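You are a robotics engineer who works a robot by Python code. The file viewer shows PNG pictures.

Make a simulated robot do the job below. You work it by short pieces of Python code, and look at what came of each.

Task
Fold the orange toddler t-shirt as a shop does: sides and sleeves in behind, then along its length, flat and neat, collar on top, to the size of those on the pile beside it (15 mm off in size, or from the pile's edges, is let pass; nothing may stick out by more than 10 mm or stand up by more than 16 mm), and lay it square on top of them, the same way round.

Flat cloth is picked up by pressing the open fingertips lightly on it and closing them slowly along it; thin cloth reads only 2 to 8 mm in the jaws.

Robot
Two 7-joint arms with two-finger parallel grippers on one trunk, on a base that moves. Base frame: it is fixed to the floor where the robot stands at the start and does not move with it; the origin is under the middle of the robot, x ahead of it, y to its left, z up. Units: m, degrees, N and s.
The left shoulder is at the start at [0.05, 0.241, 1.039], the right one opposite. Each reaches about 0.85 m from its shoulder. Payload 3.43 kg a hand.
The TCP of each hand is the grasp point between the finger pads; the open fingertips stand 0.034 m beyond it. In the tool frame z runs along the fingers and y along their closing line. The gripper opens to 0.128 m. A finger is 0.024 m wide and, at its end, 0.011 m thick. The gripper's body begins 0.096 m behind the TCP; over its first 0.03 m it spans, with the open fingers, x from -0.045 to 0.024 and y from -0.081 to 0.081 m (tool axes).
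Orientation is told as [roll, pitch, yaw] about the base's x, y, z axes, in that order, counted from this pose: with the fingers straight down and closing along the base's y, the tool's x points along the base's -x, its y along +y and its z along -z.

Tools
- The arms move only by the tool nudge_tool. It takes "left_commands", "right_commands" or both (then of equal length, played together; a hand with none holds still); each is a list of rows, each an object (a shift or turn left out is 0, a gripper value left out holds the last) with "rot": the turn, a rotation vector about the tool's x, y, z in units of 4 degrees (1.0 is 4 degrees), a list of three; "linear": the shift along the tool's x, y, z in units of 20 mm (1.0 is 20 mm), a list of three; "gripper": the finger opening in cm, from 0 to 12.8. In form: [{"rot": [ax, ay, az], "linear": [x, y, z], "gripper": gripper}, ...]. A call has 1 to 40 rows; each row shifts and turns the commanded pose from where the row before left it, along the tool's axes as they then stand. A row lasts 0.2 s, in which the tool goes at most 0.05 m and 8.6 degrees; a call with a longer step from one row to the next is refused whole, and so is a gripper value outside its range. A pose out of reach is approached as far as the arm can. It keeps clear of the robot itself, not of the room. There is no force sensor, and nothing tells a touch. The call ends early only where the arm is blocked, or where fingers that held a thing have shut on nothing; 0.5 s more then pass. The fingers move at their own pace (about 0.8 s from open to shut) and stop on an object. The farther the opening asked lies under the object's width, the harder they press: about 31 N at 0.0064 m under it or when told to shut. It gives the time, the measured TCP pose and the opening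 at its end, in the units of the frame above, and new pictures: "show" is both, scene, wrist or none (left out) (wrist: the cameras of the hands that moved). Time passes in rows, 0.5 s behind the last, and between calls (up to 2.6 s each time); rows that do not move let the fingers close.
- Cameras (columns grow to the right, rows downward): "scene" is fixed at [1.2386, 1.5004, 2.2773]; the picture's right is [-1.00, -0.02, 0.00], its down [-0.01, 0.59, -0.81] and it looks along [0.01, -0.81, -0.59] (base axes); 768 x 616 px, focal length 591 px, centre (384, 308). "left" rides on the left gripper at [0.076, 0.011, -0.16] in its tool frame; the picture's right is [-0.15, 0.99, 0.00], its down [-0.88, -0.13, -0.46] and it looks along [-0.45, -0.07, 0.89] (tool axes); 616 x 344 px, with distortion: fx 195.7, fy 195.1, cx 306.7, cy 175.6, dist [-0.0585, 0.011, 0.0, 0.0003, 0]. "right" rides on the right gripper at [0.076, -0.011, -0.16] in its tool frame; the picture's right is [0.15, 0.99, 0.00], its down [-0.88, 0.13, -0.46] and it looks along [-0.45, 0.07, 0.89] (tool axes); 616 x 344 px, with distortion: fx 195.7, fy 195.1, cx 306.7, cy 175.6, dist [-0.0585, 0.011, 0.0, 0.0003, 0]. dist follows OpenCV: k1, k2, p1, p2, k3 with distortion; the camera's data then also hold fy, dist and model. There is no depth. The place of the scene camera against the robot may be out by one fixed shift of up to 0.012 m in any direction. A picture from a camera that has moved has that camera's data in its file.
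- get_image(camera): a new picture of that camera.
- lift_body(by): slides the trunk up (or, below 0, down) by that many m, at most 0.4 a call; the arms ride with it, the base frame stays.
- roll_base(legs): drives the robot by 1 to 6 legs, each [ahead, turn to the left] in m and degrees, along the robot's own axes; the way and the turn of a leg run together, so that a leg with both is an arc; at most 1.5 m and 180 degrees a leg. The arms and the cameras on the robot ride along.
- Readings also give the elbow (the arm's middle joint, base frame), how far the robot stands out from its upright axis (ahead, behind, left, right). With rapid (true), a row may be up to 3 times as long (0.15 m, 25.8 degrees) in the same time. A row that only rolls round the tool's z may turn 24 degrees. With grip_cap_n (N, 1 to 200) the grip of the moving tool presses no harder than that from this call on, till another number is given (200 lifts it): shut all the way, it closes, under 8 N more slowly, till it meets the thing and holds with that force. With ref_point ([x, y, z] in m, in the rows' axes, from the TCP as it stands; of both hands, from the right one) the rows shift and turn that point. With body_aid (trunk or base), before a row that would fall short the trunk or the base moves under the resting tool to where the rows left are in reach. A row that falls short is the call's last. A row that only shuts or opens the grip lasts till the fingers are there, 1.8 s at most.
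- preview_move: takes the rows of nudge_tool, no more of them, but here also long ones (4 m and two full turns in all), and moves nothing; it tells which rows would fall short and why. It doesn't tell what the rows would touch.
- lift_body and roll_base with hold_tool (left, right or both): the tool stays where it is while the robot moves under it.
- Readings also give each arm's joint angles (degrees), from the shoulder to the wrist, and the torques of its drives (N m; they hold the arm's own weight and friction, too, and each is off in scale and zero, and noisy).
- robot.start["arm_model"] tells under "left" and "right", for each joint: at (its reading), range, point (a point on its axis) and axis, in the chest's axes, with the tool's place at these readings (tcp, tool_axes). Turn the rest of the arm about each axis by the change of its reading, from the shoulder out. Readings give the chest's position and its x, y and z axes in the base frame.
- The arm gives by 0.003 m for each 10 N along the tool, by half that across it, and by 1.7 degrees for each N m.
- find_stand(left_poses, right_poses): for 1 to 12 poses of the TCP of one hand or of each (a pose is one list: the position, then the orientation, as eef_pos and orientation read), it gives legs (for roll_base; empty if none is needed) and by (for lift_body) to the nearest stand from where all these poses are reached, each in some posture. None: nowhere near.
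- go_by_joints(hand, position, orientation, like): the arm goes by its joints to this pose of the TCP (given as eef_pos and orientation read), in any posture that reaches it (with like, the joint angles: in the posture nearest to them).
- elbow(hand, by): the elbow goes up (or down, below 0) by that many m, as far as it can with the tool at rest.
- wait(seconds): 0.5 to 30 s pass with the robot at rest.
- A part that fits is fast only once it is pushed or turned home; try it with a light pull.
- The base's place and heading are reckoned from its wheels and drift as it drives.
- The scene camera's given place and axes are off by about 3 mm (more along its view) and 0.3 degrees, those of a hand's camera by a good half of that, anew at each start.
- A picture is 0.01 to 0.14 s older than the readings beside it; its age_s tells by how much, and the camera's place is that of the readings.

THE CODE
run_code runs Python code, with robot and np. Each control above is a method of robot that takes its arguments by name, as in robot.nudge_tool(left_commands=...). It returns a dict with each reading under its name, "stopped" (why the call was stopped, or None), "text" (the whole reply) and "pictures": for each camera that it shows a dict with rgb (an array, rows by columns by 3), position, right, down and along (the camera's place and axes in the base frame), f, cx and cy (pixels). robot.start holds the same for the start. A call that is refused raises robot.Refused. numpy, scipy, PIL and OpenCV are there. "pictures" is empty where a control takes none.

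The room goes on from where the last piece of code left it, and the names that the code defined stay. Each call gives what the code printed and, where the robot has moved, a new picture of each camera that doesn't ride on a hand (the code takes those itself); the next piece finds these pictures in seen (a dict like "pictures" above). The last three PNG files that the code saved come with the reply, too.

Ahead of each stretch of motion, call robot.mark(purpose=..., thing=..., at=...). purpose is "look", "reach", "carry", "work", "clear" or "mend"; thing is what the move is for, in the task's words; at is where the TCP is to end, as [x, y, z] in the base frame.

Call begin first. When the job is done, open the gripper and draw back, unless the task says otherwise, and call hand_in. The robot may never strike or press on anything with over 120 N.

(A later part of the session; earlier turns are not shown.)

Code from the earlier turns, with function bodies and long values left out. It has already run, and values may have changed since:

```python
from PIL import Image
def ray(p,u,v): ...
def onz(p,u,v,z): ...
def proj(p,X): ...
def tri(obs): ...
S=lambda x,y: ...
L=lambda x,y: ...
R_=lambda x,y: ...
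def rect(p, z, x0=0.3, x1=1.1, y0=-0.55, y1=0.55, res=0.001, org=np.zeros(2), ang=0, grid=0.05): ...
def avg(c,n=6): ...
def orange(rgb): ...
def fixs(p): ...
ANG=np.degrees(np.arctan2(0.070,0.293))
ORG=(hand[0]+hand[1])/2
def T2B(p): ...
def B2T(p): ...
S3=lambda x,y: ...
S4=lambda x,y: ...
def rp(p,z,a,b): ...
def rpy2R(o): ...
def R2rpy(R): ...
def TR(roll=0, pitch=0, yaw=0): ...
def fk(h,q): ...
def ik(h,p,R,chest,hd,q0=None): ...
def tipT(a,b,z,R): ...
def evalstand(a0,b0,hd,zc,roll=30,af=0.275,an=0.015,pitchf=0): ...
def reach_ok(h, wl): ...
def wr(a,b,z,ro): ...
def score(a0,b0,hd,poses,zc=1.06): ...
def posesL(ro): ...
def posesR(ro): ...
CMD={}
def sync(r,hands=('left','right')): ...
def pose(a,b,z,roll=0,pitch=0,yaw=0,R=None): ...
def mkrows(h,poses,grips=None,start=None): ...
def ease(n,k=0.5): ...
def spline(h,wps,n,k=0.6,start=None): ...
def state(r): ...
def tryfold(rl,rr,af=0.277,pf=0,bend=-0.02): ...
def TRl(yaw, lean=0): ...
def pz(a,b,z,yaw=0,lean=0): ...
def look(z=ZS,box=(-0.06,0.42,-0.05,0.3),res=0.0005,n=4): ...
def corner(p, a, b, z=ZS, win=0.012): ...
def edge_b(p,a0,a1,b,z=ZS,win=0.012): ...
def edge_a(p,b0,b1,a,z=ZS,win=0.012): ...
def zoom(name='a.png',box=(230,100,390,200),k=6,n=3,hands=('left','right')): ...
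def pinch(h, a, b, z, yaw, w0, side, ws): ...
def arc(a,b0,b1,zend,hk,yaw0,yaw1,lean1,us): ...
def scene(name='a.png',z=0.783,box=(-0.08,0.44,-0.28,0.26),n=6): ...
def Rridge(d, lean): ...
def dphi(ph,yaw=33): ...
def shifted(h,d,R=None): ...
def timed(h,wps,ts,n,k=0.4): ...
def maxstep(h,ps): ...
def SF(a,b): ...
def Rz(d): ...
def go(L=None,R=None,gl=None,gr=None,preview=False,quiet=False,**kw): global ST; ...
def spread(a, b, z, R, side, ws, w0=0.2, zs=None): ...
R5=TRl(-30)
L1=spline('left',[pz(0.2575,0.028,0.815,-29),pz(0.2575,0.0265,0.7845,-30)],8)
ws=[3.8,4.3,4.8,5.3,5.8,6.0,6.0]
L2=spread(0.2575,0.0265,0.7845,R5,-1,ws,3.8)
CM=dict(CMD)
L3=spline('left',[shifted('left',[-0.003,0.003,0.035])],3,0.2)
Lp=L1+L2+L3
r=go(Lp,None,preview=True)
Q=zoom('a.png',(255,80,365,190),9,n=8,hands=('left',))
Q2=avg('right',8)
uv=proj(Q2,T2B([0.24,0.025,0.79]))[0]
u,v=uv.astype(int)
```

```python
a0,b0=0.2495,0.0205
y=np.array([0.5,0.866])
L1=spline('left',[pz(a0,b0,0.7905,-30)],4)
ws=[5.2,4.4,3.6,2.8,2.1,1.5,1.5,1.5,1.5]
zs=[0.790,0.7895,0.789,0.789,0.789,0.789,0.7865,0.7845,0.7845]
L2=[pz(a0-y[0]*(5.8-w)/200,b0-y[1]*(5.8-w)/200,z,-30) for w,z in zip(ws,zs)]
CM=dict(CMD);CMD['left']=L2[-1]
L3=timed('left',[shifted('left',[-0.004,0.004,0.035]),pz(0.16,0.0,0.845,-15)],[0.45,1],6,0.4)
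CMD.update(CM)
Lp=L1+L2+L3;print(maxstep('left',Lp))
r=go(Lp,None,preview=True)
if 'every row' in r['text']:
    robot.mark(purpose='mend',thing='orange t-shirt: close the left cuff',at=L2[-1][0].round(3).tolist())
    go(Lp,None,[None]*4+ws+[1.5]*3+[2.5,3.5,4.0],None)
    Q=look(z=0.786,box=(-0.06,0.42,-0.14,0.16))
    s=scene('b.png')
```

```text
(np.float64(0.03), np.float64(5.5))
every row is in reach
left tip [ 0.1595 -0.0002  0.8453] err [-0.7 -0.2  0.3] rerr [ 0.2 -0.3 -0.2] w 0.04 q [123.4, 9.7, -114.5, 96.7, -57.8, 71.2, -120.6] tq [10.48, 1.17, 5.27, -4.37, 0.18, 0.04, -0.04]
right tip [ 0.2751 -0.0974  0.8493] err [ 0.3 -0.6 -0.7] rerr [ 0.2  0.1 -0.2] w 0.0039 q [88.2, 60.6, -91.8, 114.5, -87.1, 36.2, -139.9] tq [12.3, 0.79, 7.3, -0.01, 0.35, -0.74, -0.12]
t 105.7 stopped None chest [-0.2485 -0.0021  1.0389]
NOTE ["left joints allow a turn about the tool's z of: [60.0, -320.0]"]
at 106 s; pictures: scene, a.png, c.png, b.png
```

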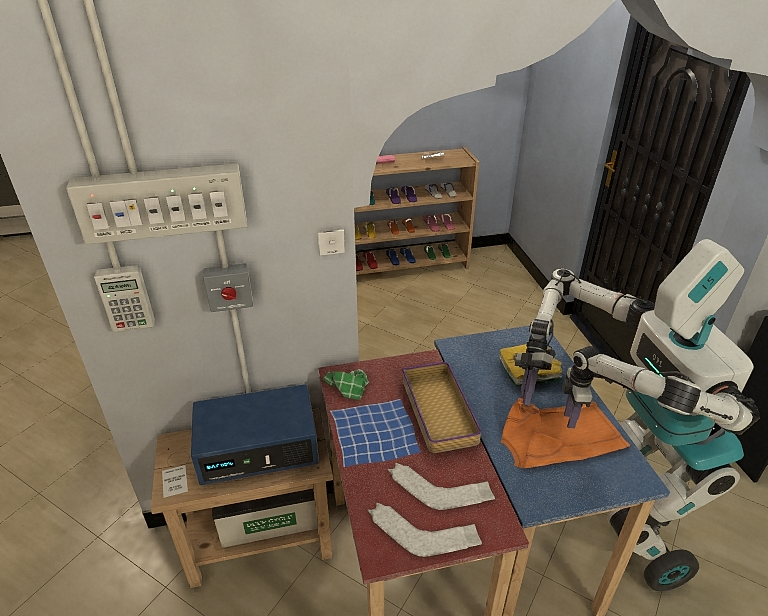

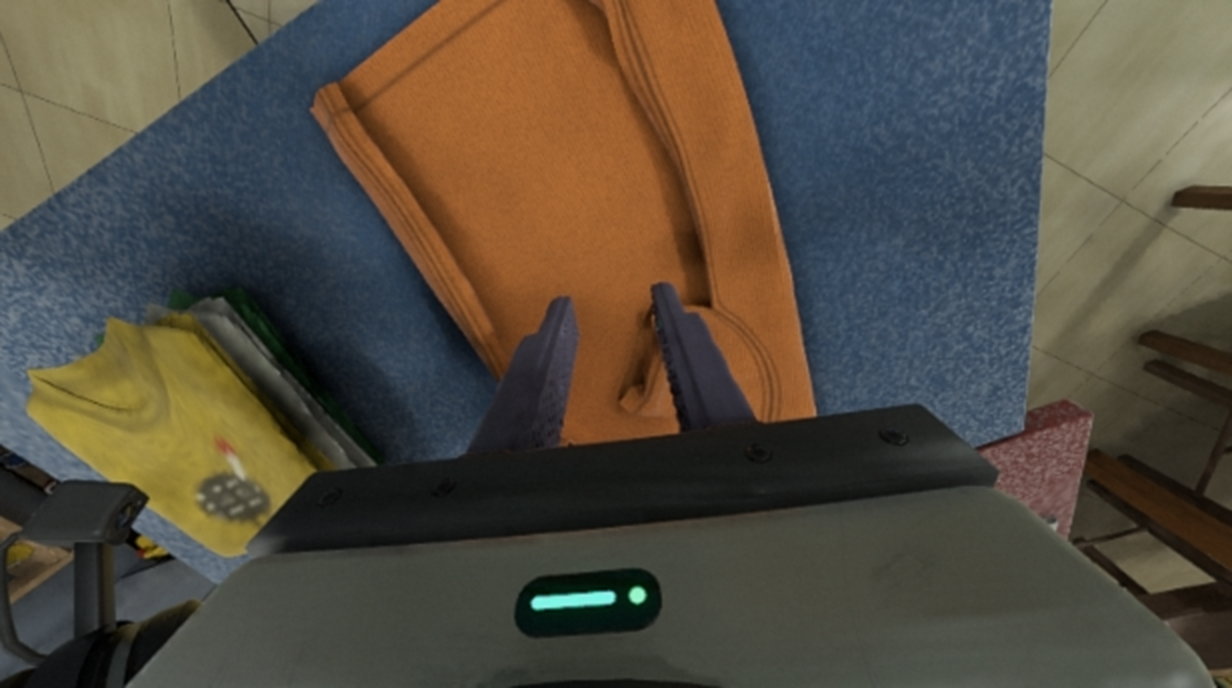

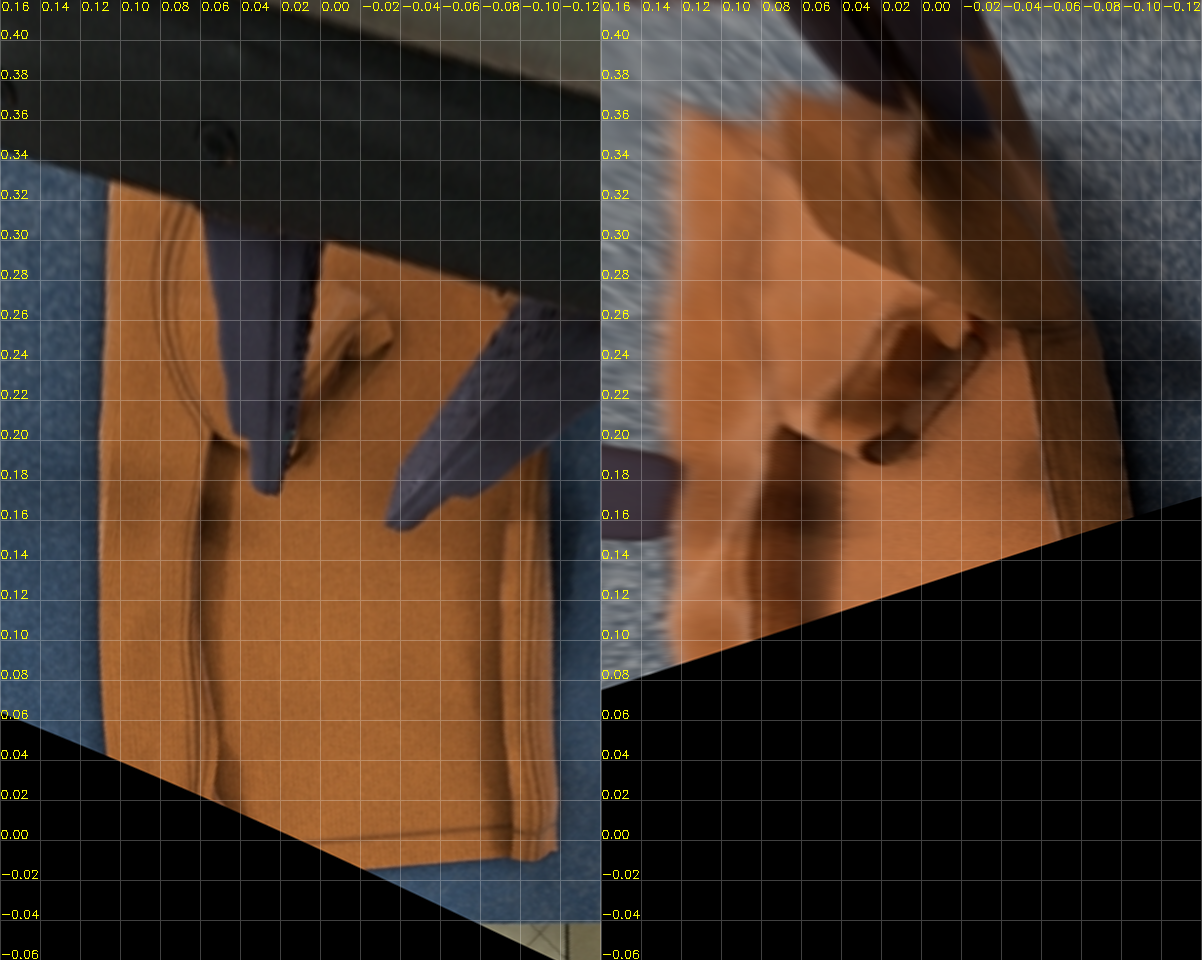

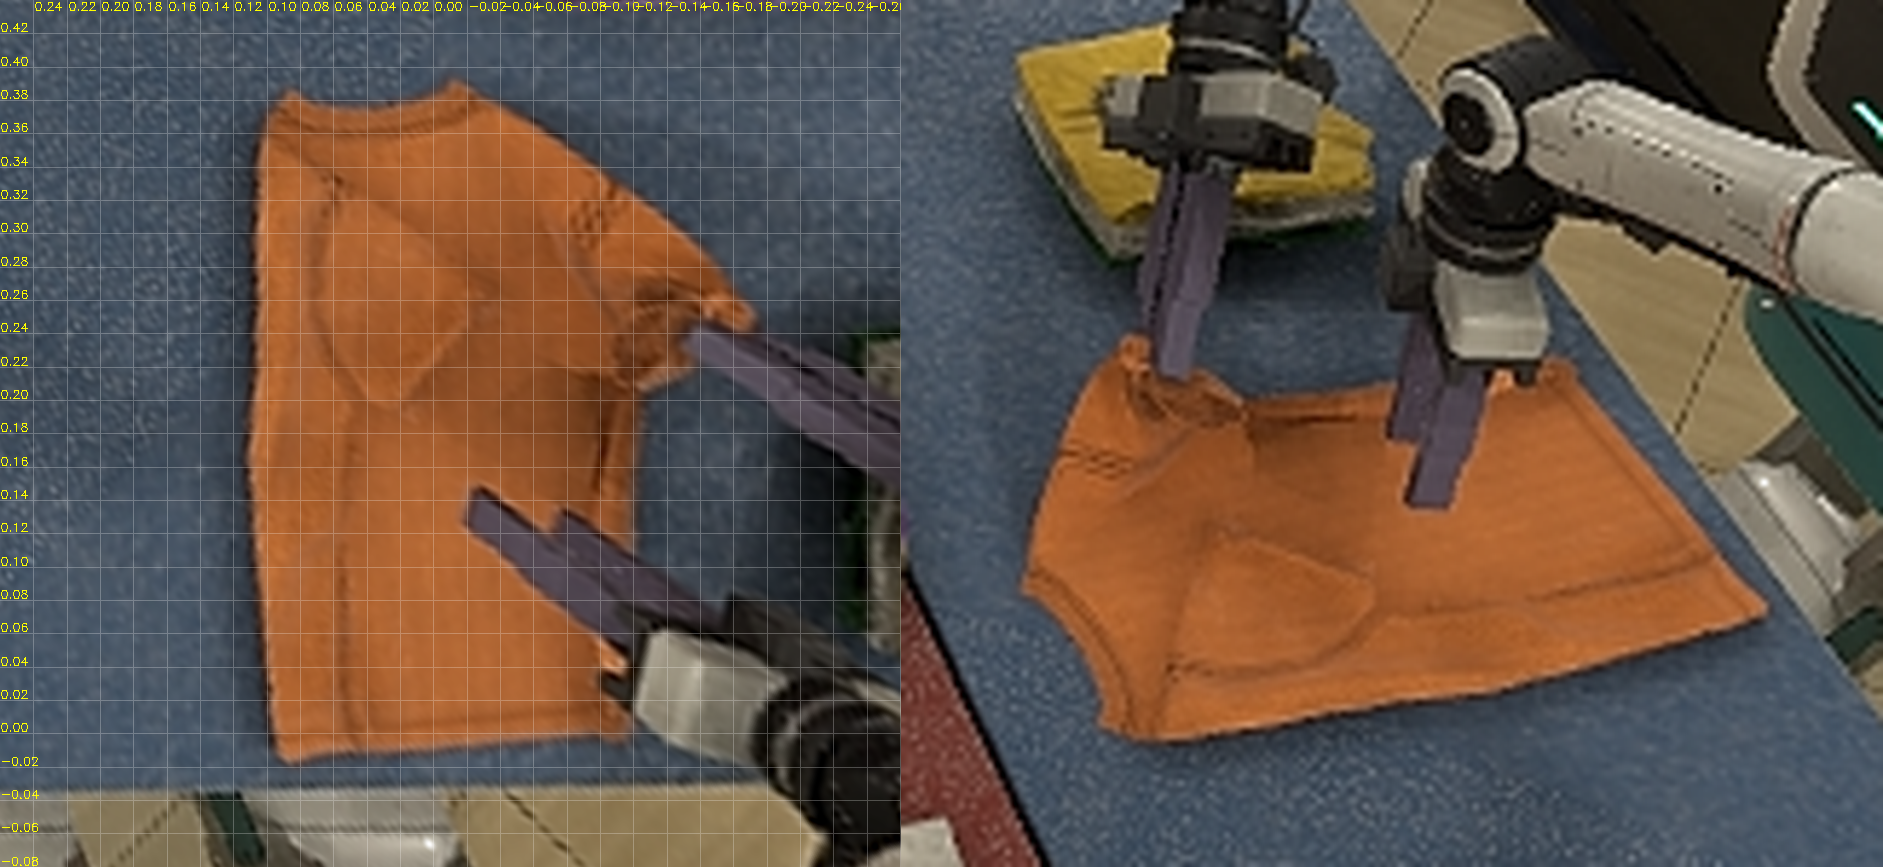

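```python
ws=[2.3,2.0,1.7,1.3,0.7,0,0,0]
L1=timed('left',[pz(0.27,0.05,0.835,-9),pz(0.295,0.058,0.805,-8),pz(0.295,0.058,0.7842,-8)],[0.5,0.78,1],10)
Lp=L1+pinch('left',0.295,0.058,0.7842,-8,2.6,-1,ws)
print(maxstep('left',Lp))
r=go(Lp+[pz(0.298,0.108,0.815,3)],None,preview=True)
if 'every row' in r['text']:
    robot.mark(purpose='mend',thing='orange t-shirt: left shoulder fold',at=Lp[-1][0].round(3).tolist())
    go(Lp,None,[2.6]*10+ws,None)
    Q=zoom('a.png',(200,50,420,220),5,hands=('left',))
    s=scene('b.png')
```

```text
(np.float64(0.027), np.float64(1.5))
every row is in reach
left tip [0.2964 0.0683 0.7861] err [-0.1 -0.5  1.9] rerr [-0.2 -0.1 -0. ] w 0.0018 q [109.9, 10.9, -121.2, 70.2, -61.1, 72.8, -138.3] tq [13.07, -0.2, 4.65, -4.08, 0.06, 0.06, 0.02]
right tip [ 0.275  -0.0974  0.8494] err [ 0.2 -0.5 -0.6] rerr [ 0.2  0.1 -0.2] w 0.0039 q [88.1, 60.6, -91.9, 114.5, -87.2, 36.1, -139.9] tq [12.09, 0.69, 7.11, -0.09, 0.34, -0.72, -0.11]
t 109.4 stopped None chest [-0.2487 -0.0021  1.0399]
NOTE ["left joints allow a turn about the tool's z of: [30.0, -320.0]"]
at 109 s; pictures: scene, a.png, b.png
```

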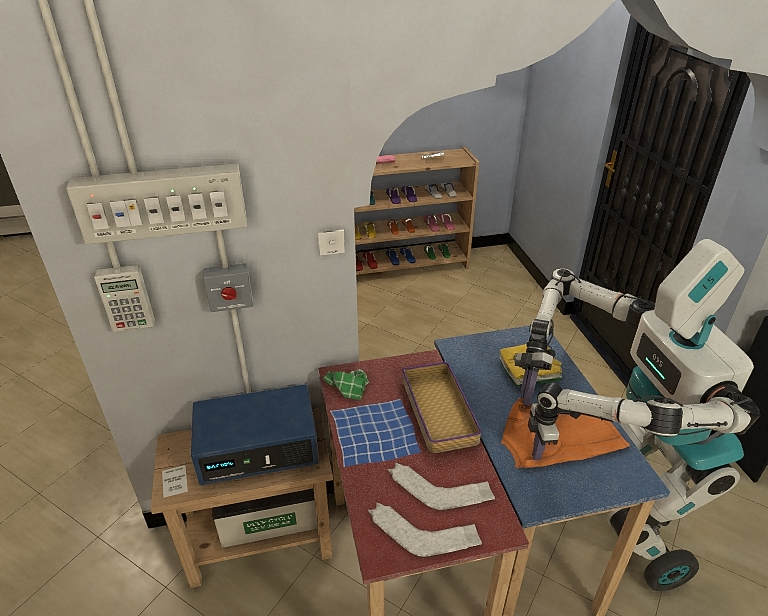

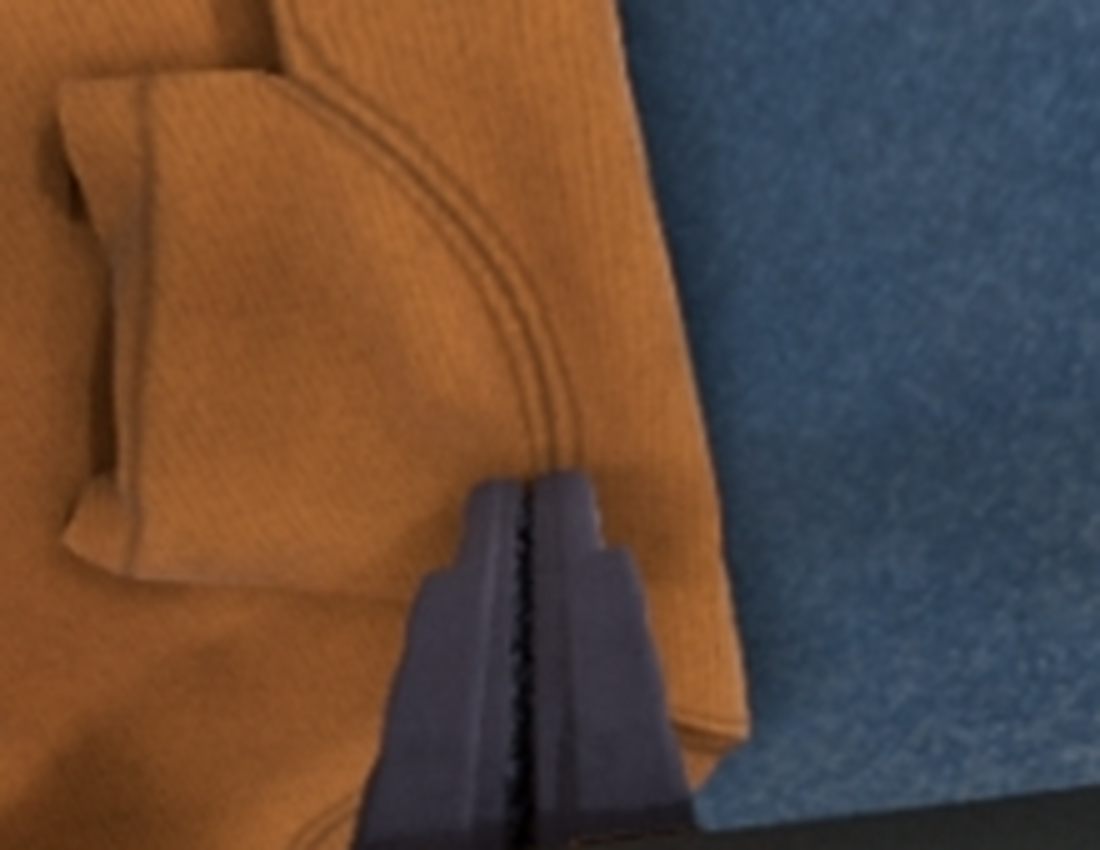

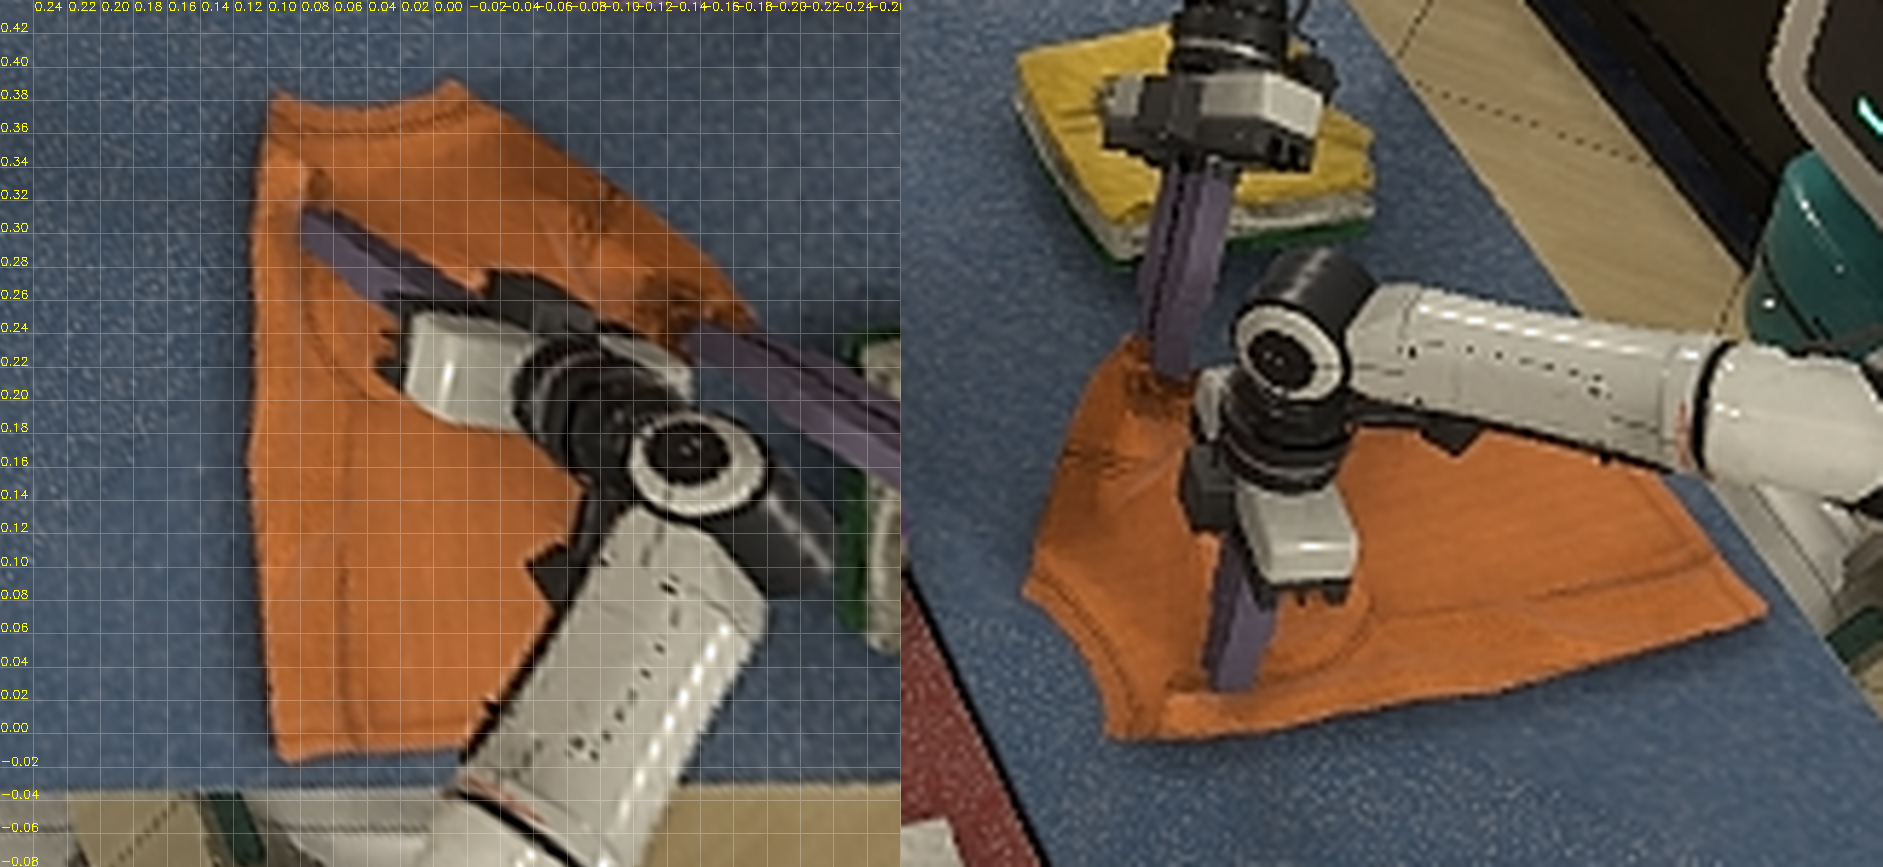

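```python
Lp=spline('left',[pz(0.297,0.080,0.806,-4),pz(0.299,0.102,0.812,2)],6)
go(Lp,None)
Q=zoom('a.png',(200,50,420,220),5,hands=('left',))
Image.fromarray(rect(Q['left'],0.786,0.1,0.42,-0.06,0.16,0.0004,ORG,ANG,0.02)).save('c.png')
s=scene('b.png')
```

```text
left tip [0.2987 0.101  0.8133] err [-0.5 -0.8  1.3] rerr [-0.3 -0.4 -0. ] w 0.0018 q [114.3, 15.2, -123.1, 72.7, -58.7, 73.8, -131.7] tq [13.53, 0.43, 4.72, -3.94, 0.02, -0.09, 0.02]
right tip [ 0.2749 -0.0975  0.8494] err [ 0.1 -0.6 -0.6] rerr [ 0.2  0.1 -0.2] w 0.0039 q [88.1, 60.6, -91.9, 114.5, -87.2, 36.1, -139.9] tq [12.35, 0.64, 7.04, 0.07, 0.36, -0.72, -0.17]
t 111.1 stopped None chest [-0.2487 -0.0022  1.0397]
NOTE ["left joints allow a turn about the tool's z of: [40.0, -310.0]"]
at 111 s; pictures: scene, a.png, c.png, b.png
```

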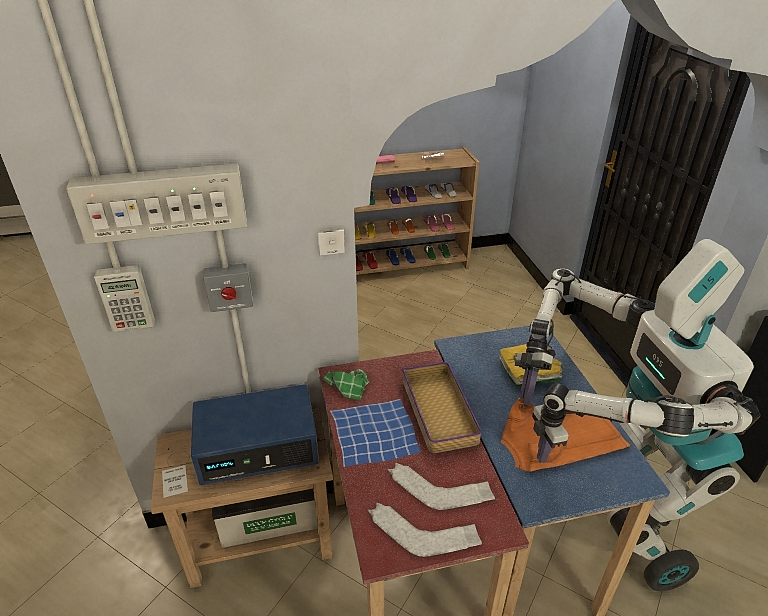

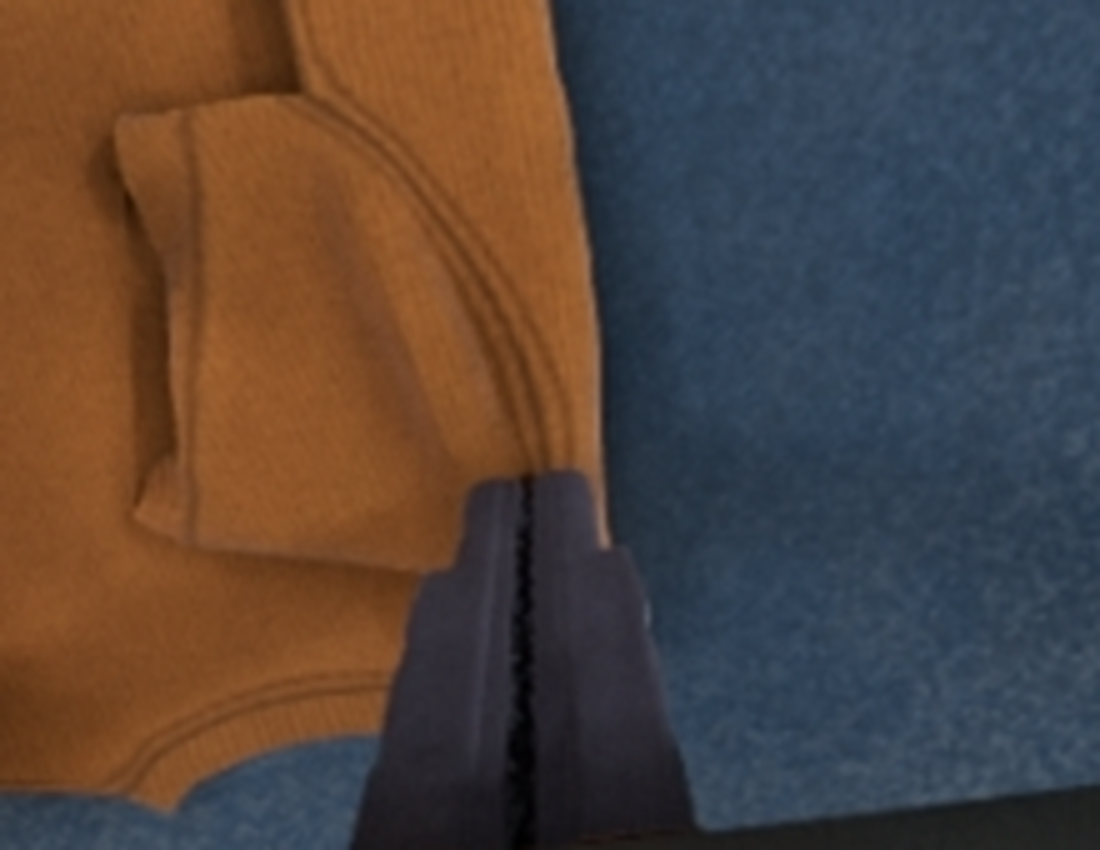

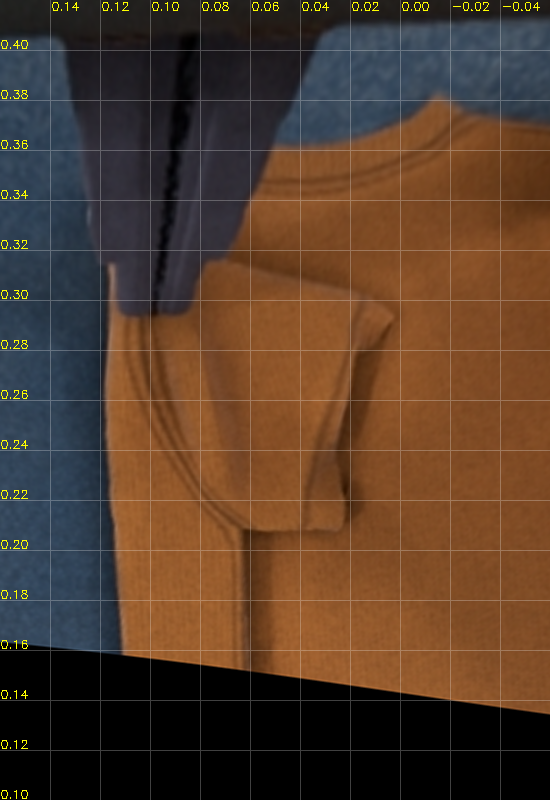

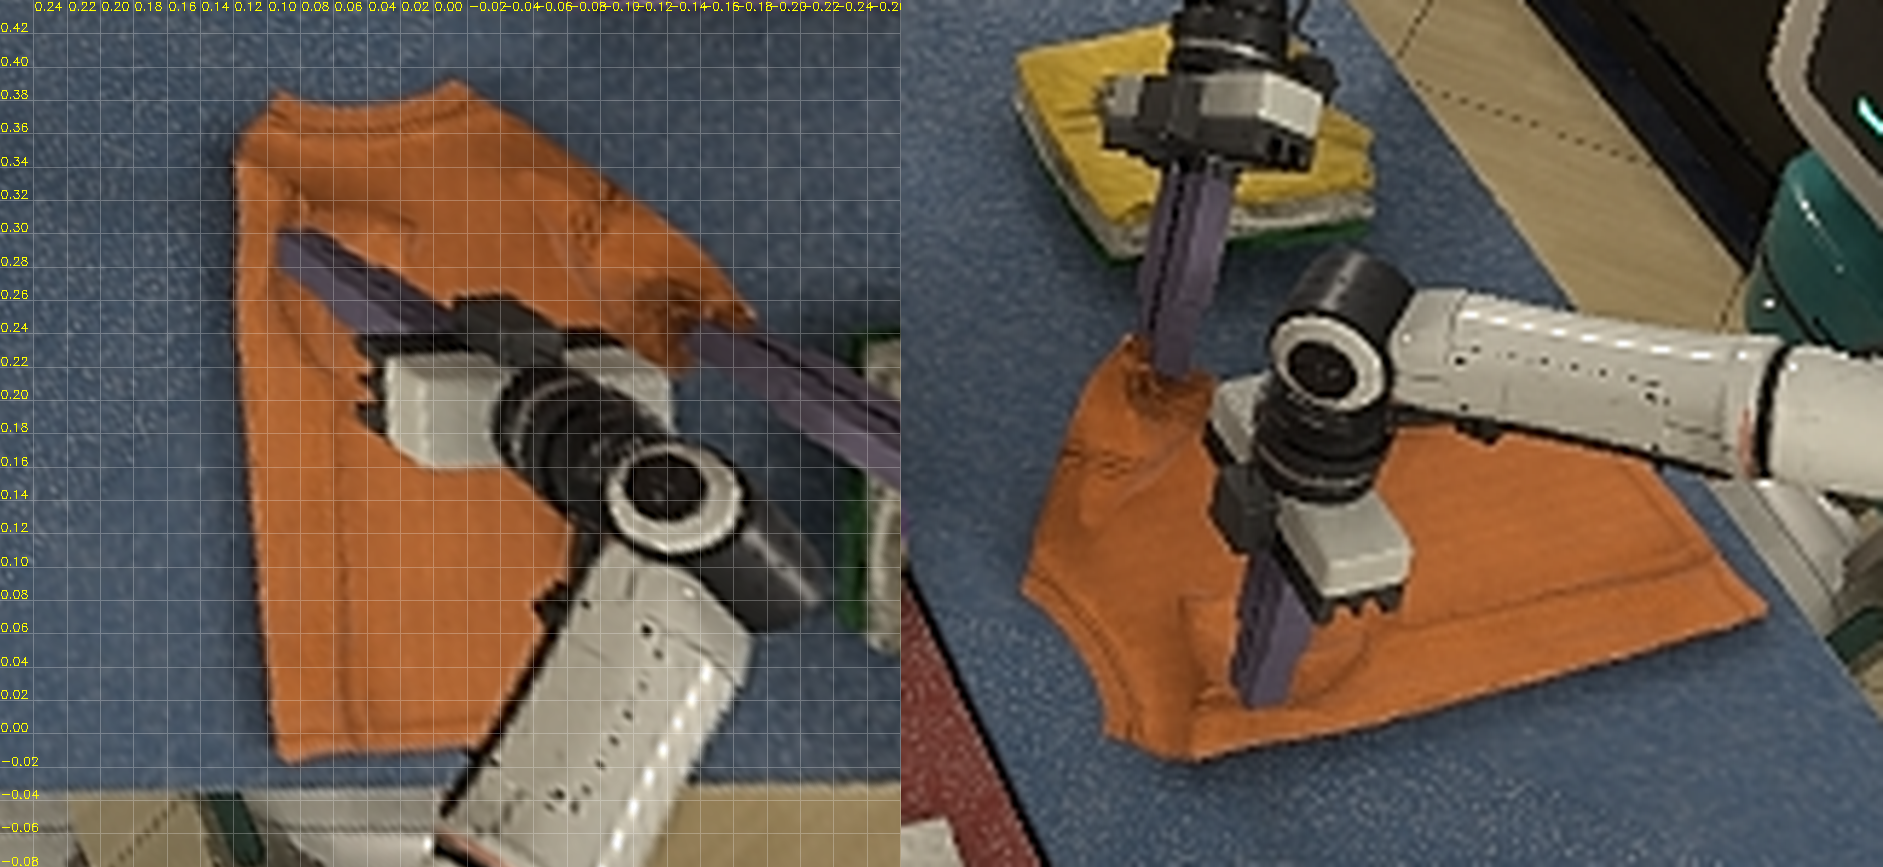

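```python
R5=TRl(2)
L1=spline('left',[pz(0.298,0.099,0.7858,2)],5)
ws=[0.8,1.4,2.0,2.0]
L2=spread(0.298,0.099,0.7858,R5,-1,ws)
CM=dict(CMD);CMD['left']=L2[-1]
L3=timed('left',[pz(0.292,0.088,0.828,2),pz(0.15,0.03,0.85,2),pose(0.04,-0.05,0.845,0,2,3),pose(0.012,-0.10,0.835,0,4,3)],[0.16,0.52,0.82,1],15,0.3)
CMD.update(CM)
Lp=L1+L2+L3;print(maxstep('left',Lp))
r=go(Lp,None,preview=True)
if 'every row' in r['text']:
    robot.mark(purpose='mend',thing='orange t-shirt: right hem corner',at=Lp[-1][0].round(3).tolist())
    go(Lp,None,[None]*5+ws+[2.0]*5+[4.0]*10,None)
    Q=look(z=0.783,box=(-0.06,0.42,-0.16,0.16))
    s=scene('b.png')
```

```text
(np.float64(0.042), np.float64(0.7))
every row is in reach
left tip [ 0.011  -0.1004  0.8354] err [-1.3 -0.5  0.4] rerr [ 0.2 -0.4  0.1] w 0.0398 q [129.8, -8.6, -107.5, 102.5, -48.1, 63.0, -83.0] tq [7.66, 5.4, 4.17, -4.45, 0.04, -0.14, -0.05]
right tip [ 0.275  -0.0972  0.8496] err [ 0.2 -0.3 -0.4] rerr [ 0.2  0.1 -0.1] w 0.0039 q [88.2, 60.6, -91.8, 114.5, -87.1, 36.1, -139.9] tq [11.94, 0.99, 7.35, -0.14, 0.33, -0.77, -0.08]
t 116.3 stopped None chest [-0.2487 -0.002   1.0395]
NOTE ["left joints allow a turn about the tool's z of: [100.0, -80.0]"]
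at 116 s; pictures: scene, a.png, c.png, b.png
```

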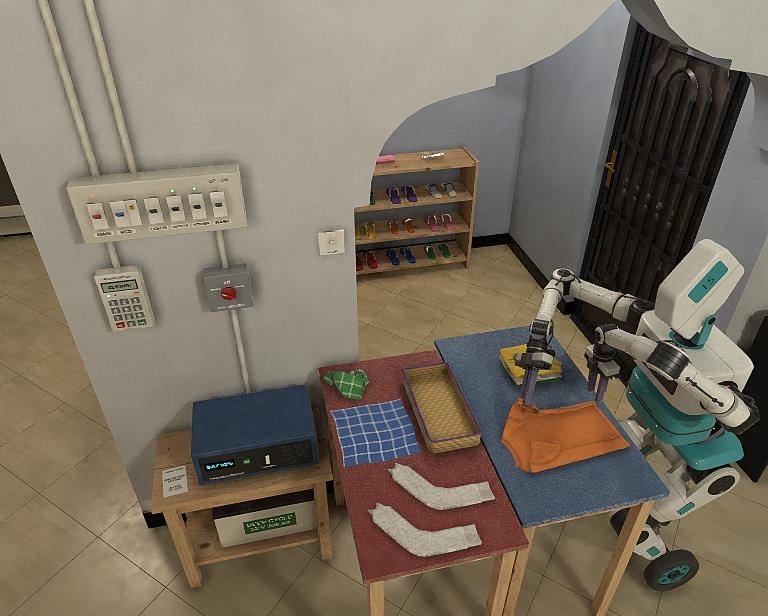

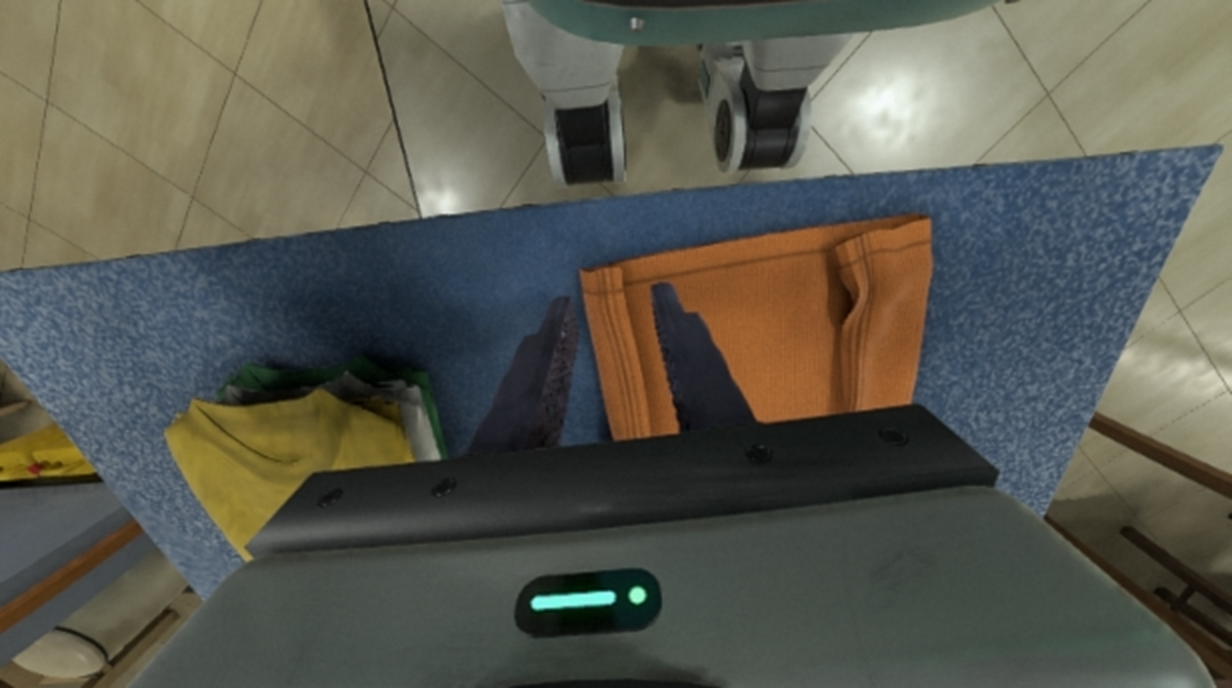

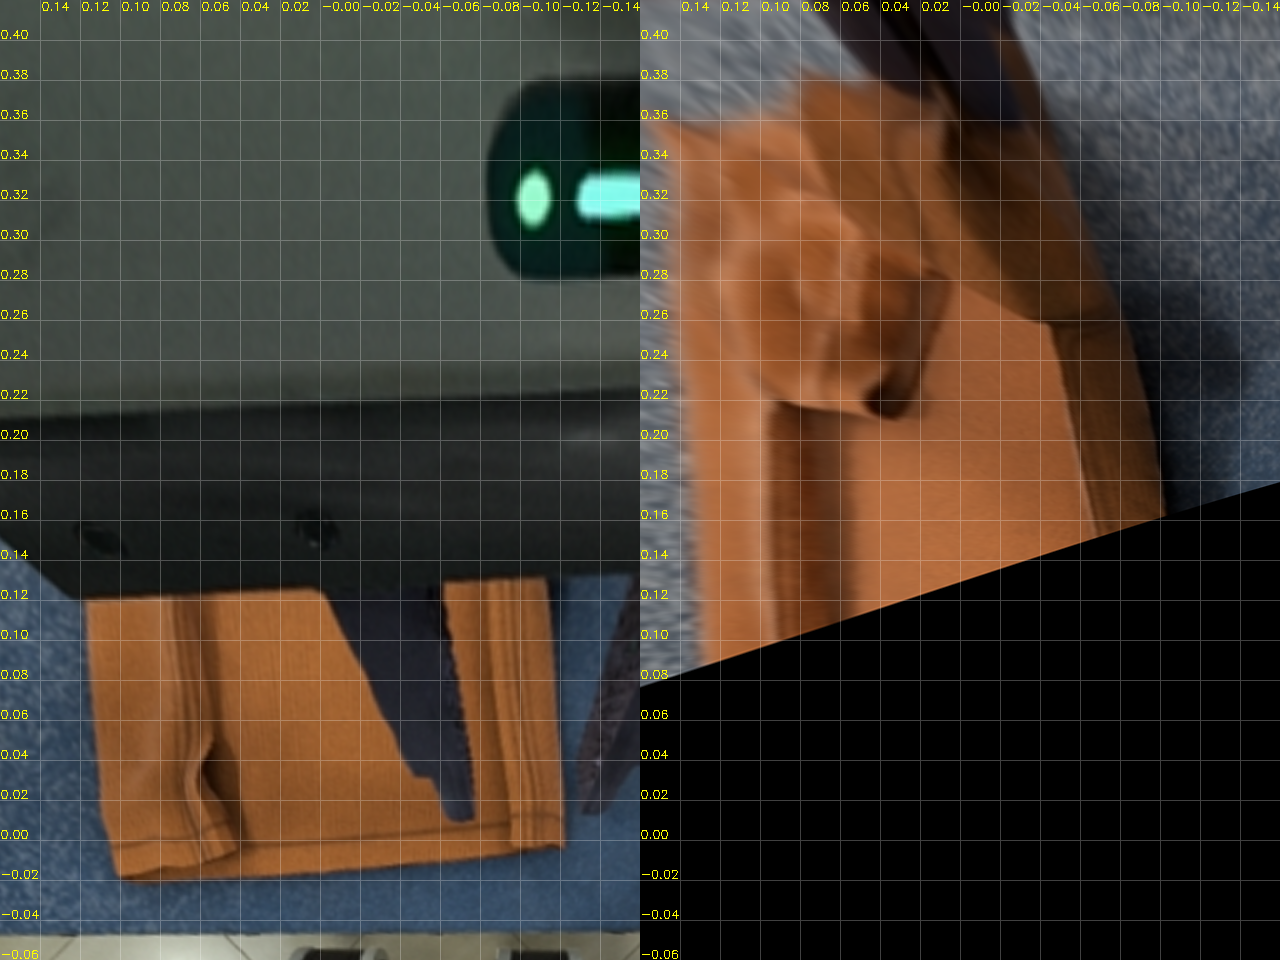

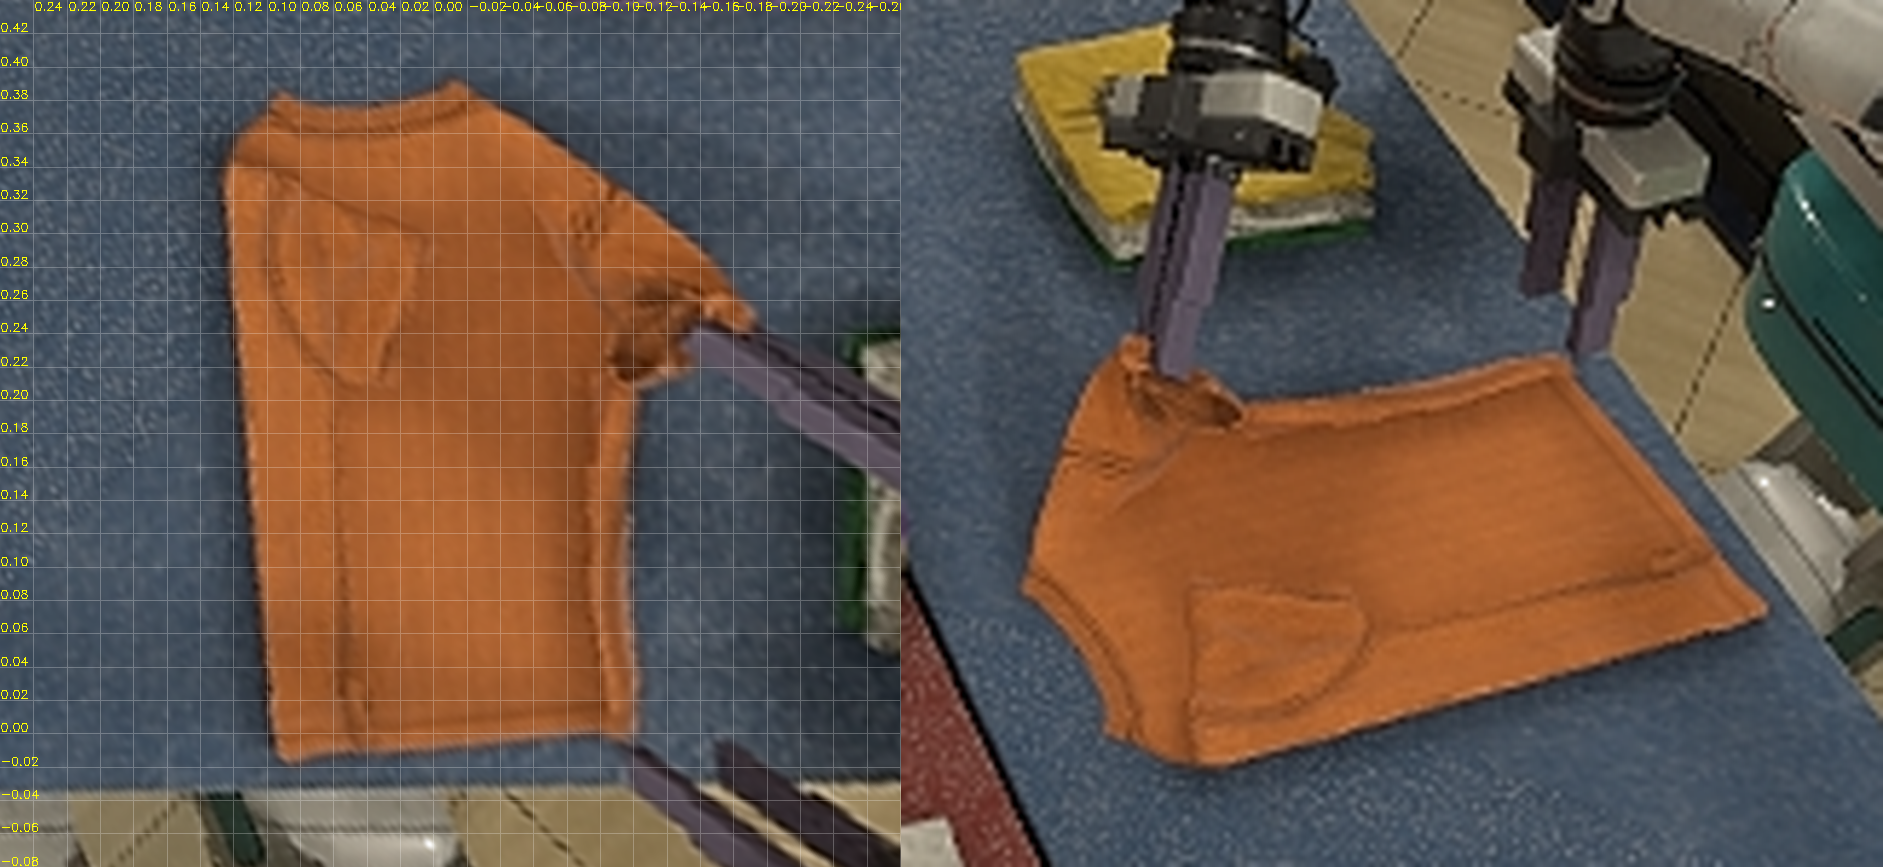

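```python
SFo=np.array([-0.0135,0.0105]);SFa=4.0
L1=spline('left',[pose(0.012,-0.107,0.81,0,3,4),pose(0.012,-0.107,0.7865,0,3,4)],6)
ws=[3.4,2.8,2.2,1.6,0.9,0,0,0]
L2=[pose(0.012,-0.107,0.7865,0,3,4)]*8
Lp=L1+L2
r=go(Lp,None,preview=True)
if 'every row' in r['text']:
    robot.mark(purpose='mend',thing='orange t-shirt: grip the right hem corner',at=Lp[-1][0].round(3).tolist())
    go(Lp,None,[None]*6+ws,None)
    Q=zoom('a.png',(220,80,420,220),5,hands=('left',))
    s=scene('b.png')
```

```text
every row is in reach
left tip [ 0.0112 -0.1074  0.787 ] err [-1.  -0.3  0.5] rerr [-0.  -0.3 -0. ] w 0.0026 q [127.4, -13.2, -112.6, 103.1, -51.7, 55.8, -79.9] tq [7.87, 4.84, 4.06, -3.95, 0.14, -0.01, 0.0]
right tip [ 0.275  -0.0973  0.8494] err [ 0.2 -0.4 -0.6] rerr [ 0.2  0.1 -0.1] w 0.0039 q [88.2, 60.6, -91.8, 114.5, -87.1, 36.2, -139.9] tq [12.17, 0.64, 7.12, -0.37, 0.34, -0.73, -0.15]
t 121.2 stopped None chest [-0.2487 -0.0021  1.039 ]
NOTE ["left joints allow a turn about the tool's z of: [100.0, 0.0]"]
at 121 s; pictures: scene, a.png, b.png
```

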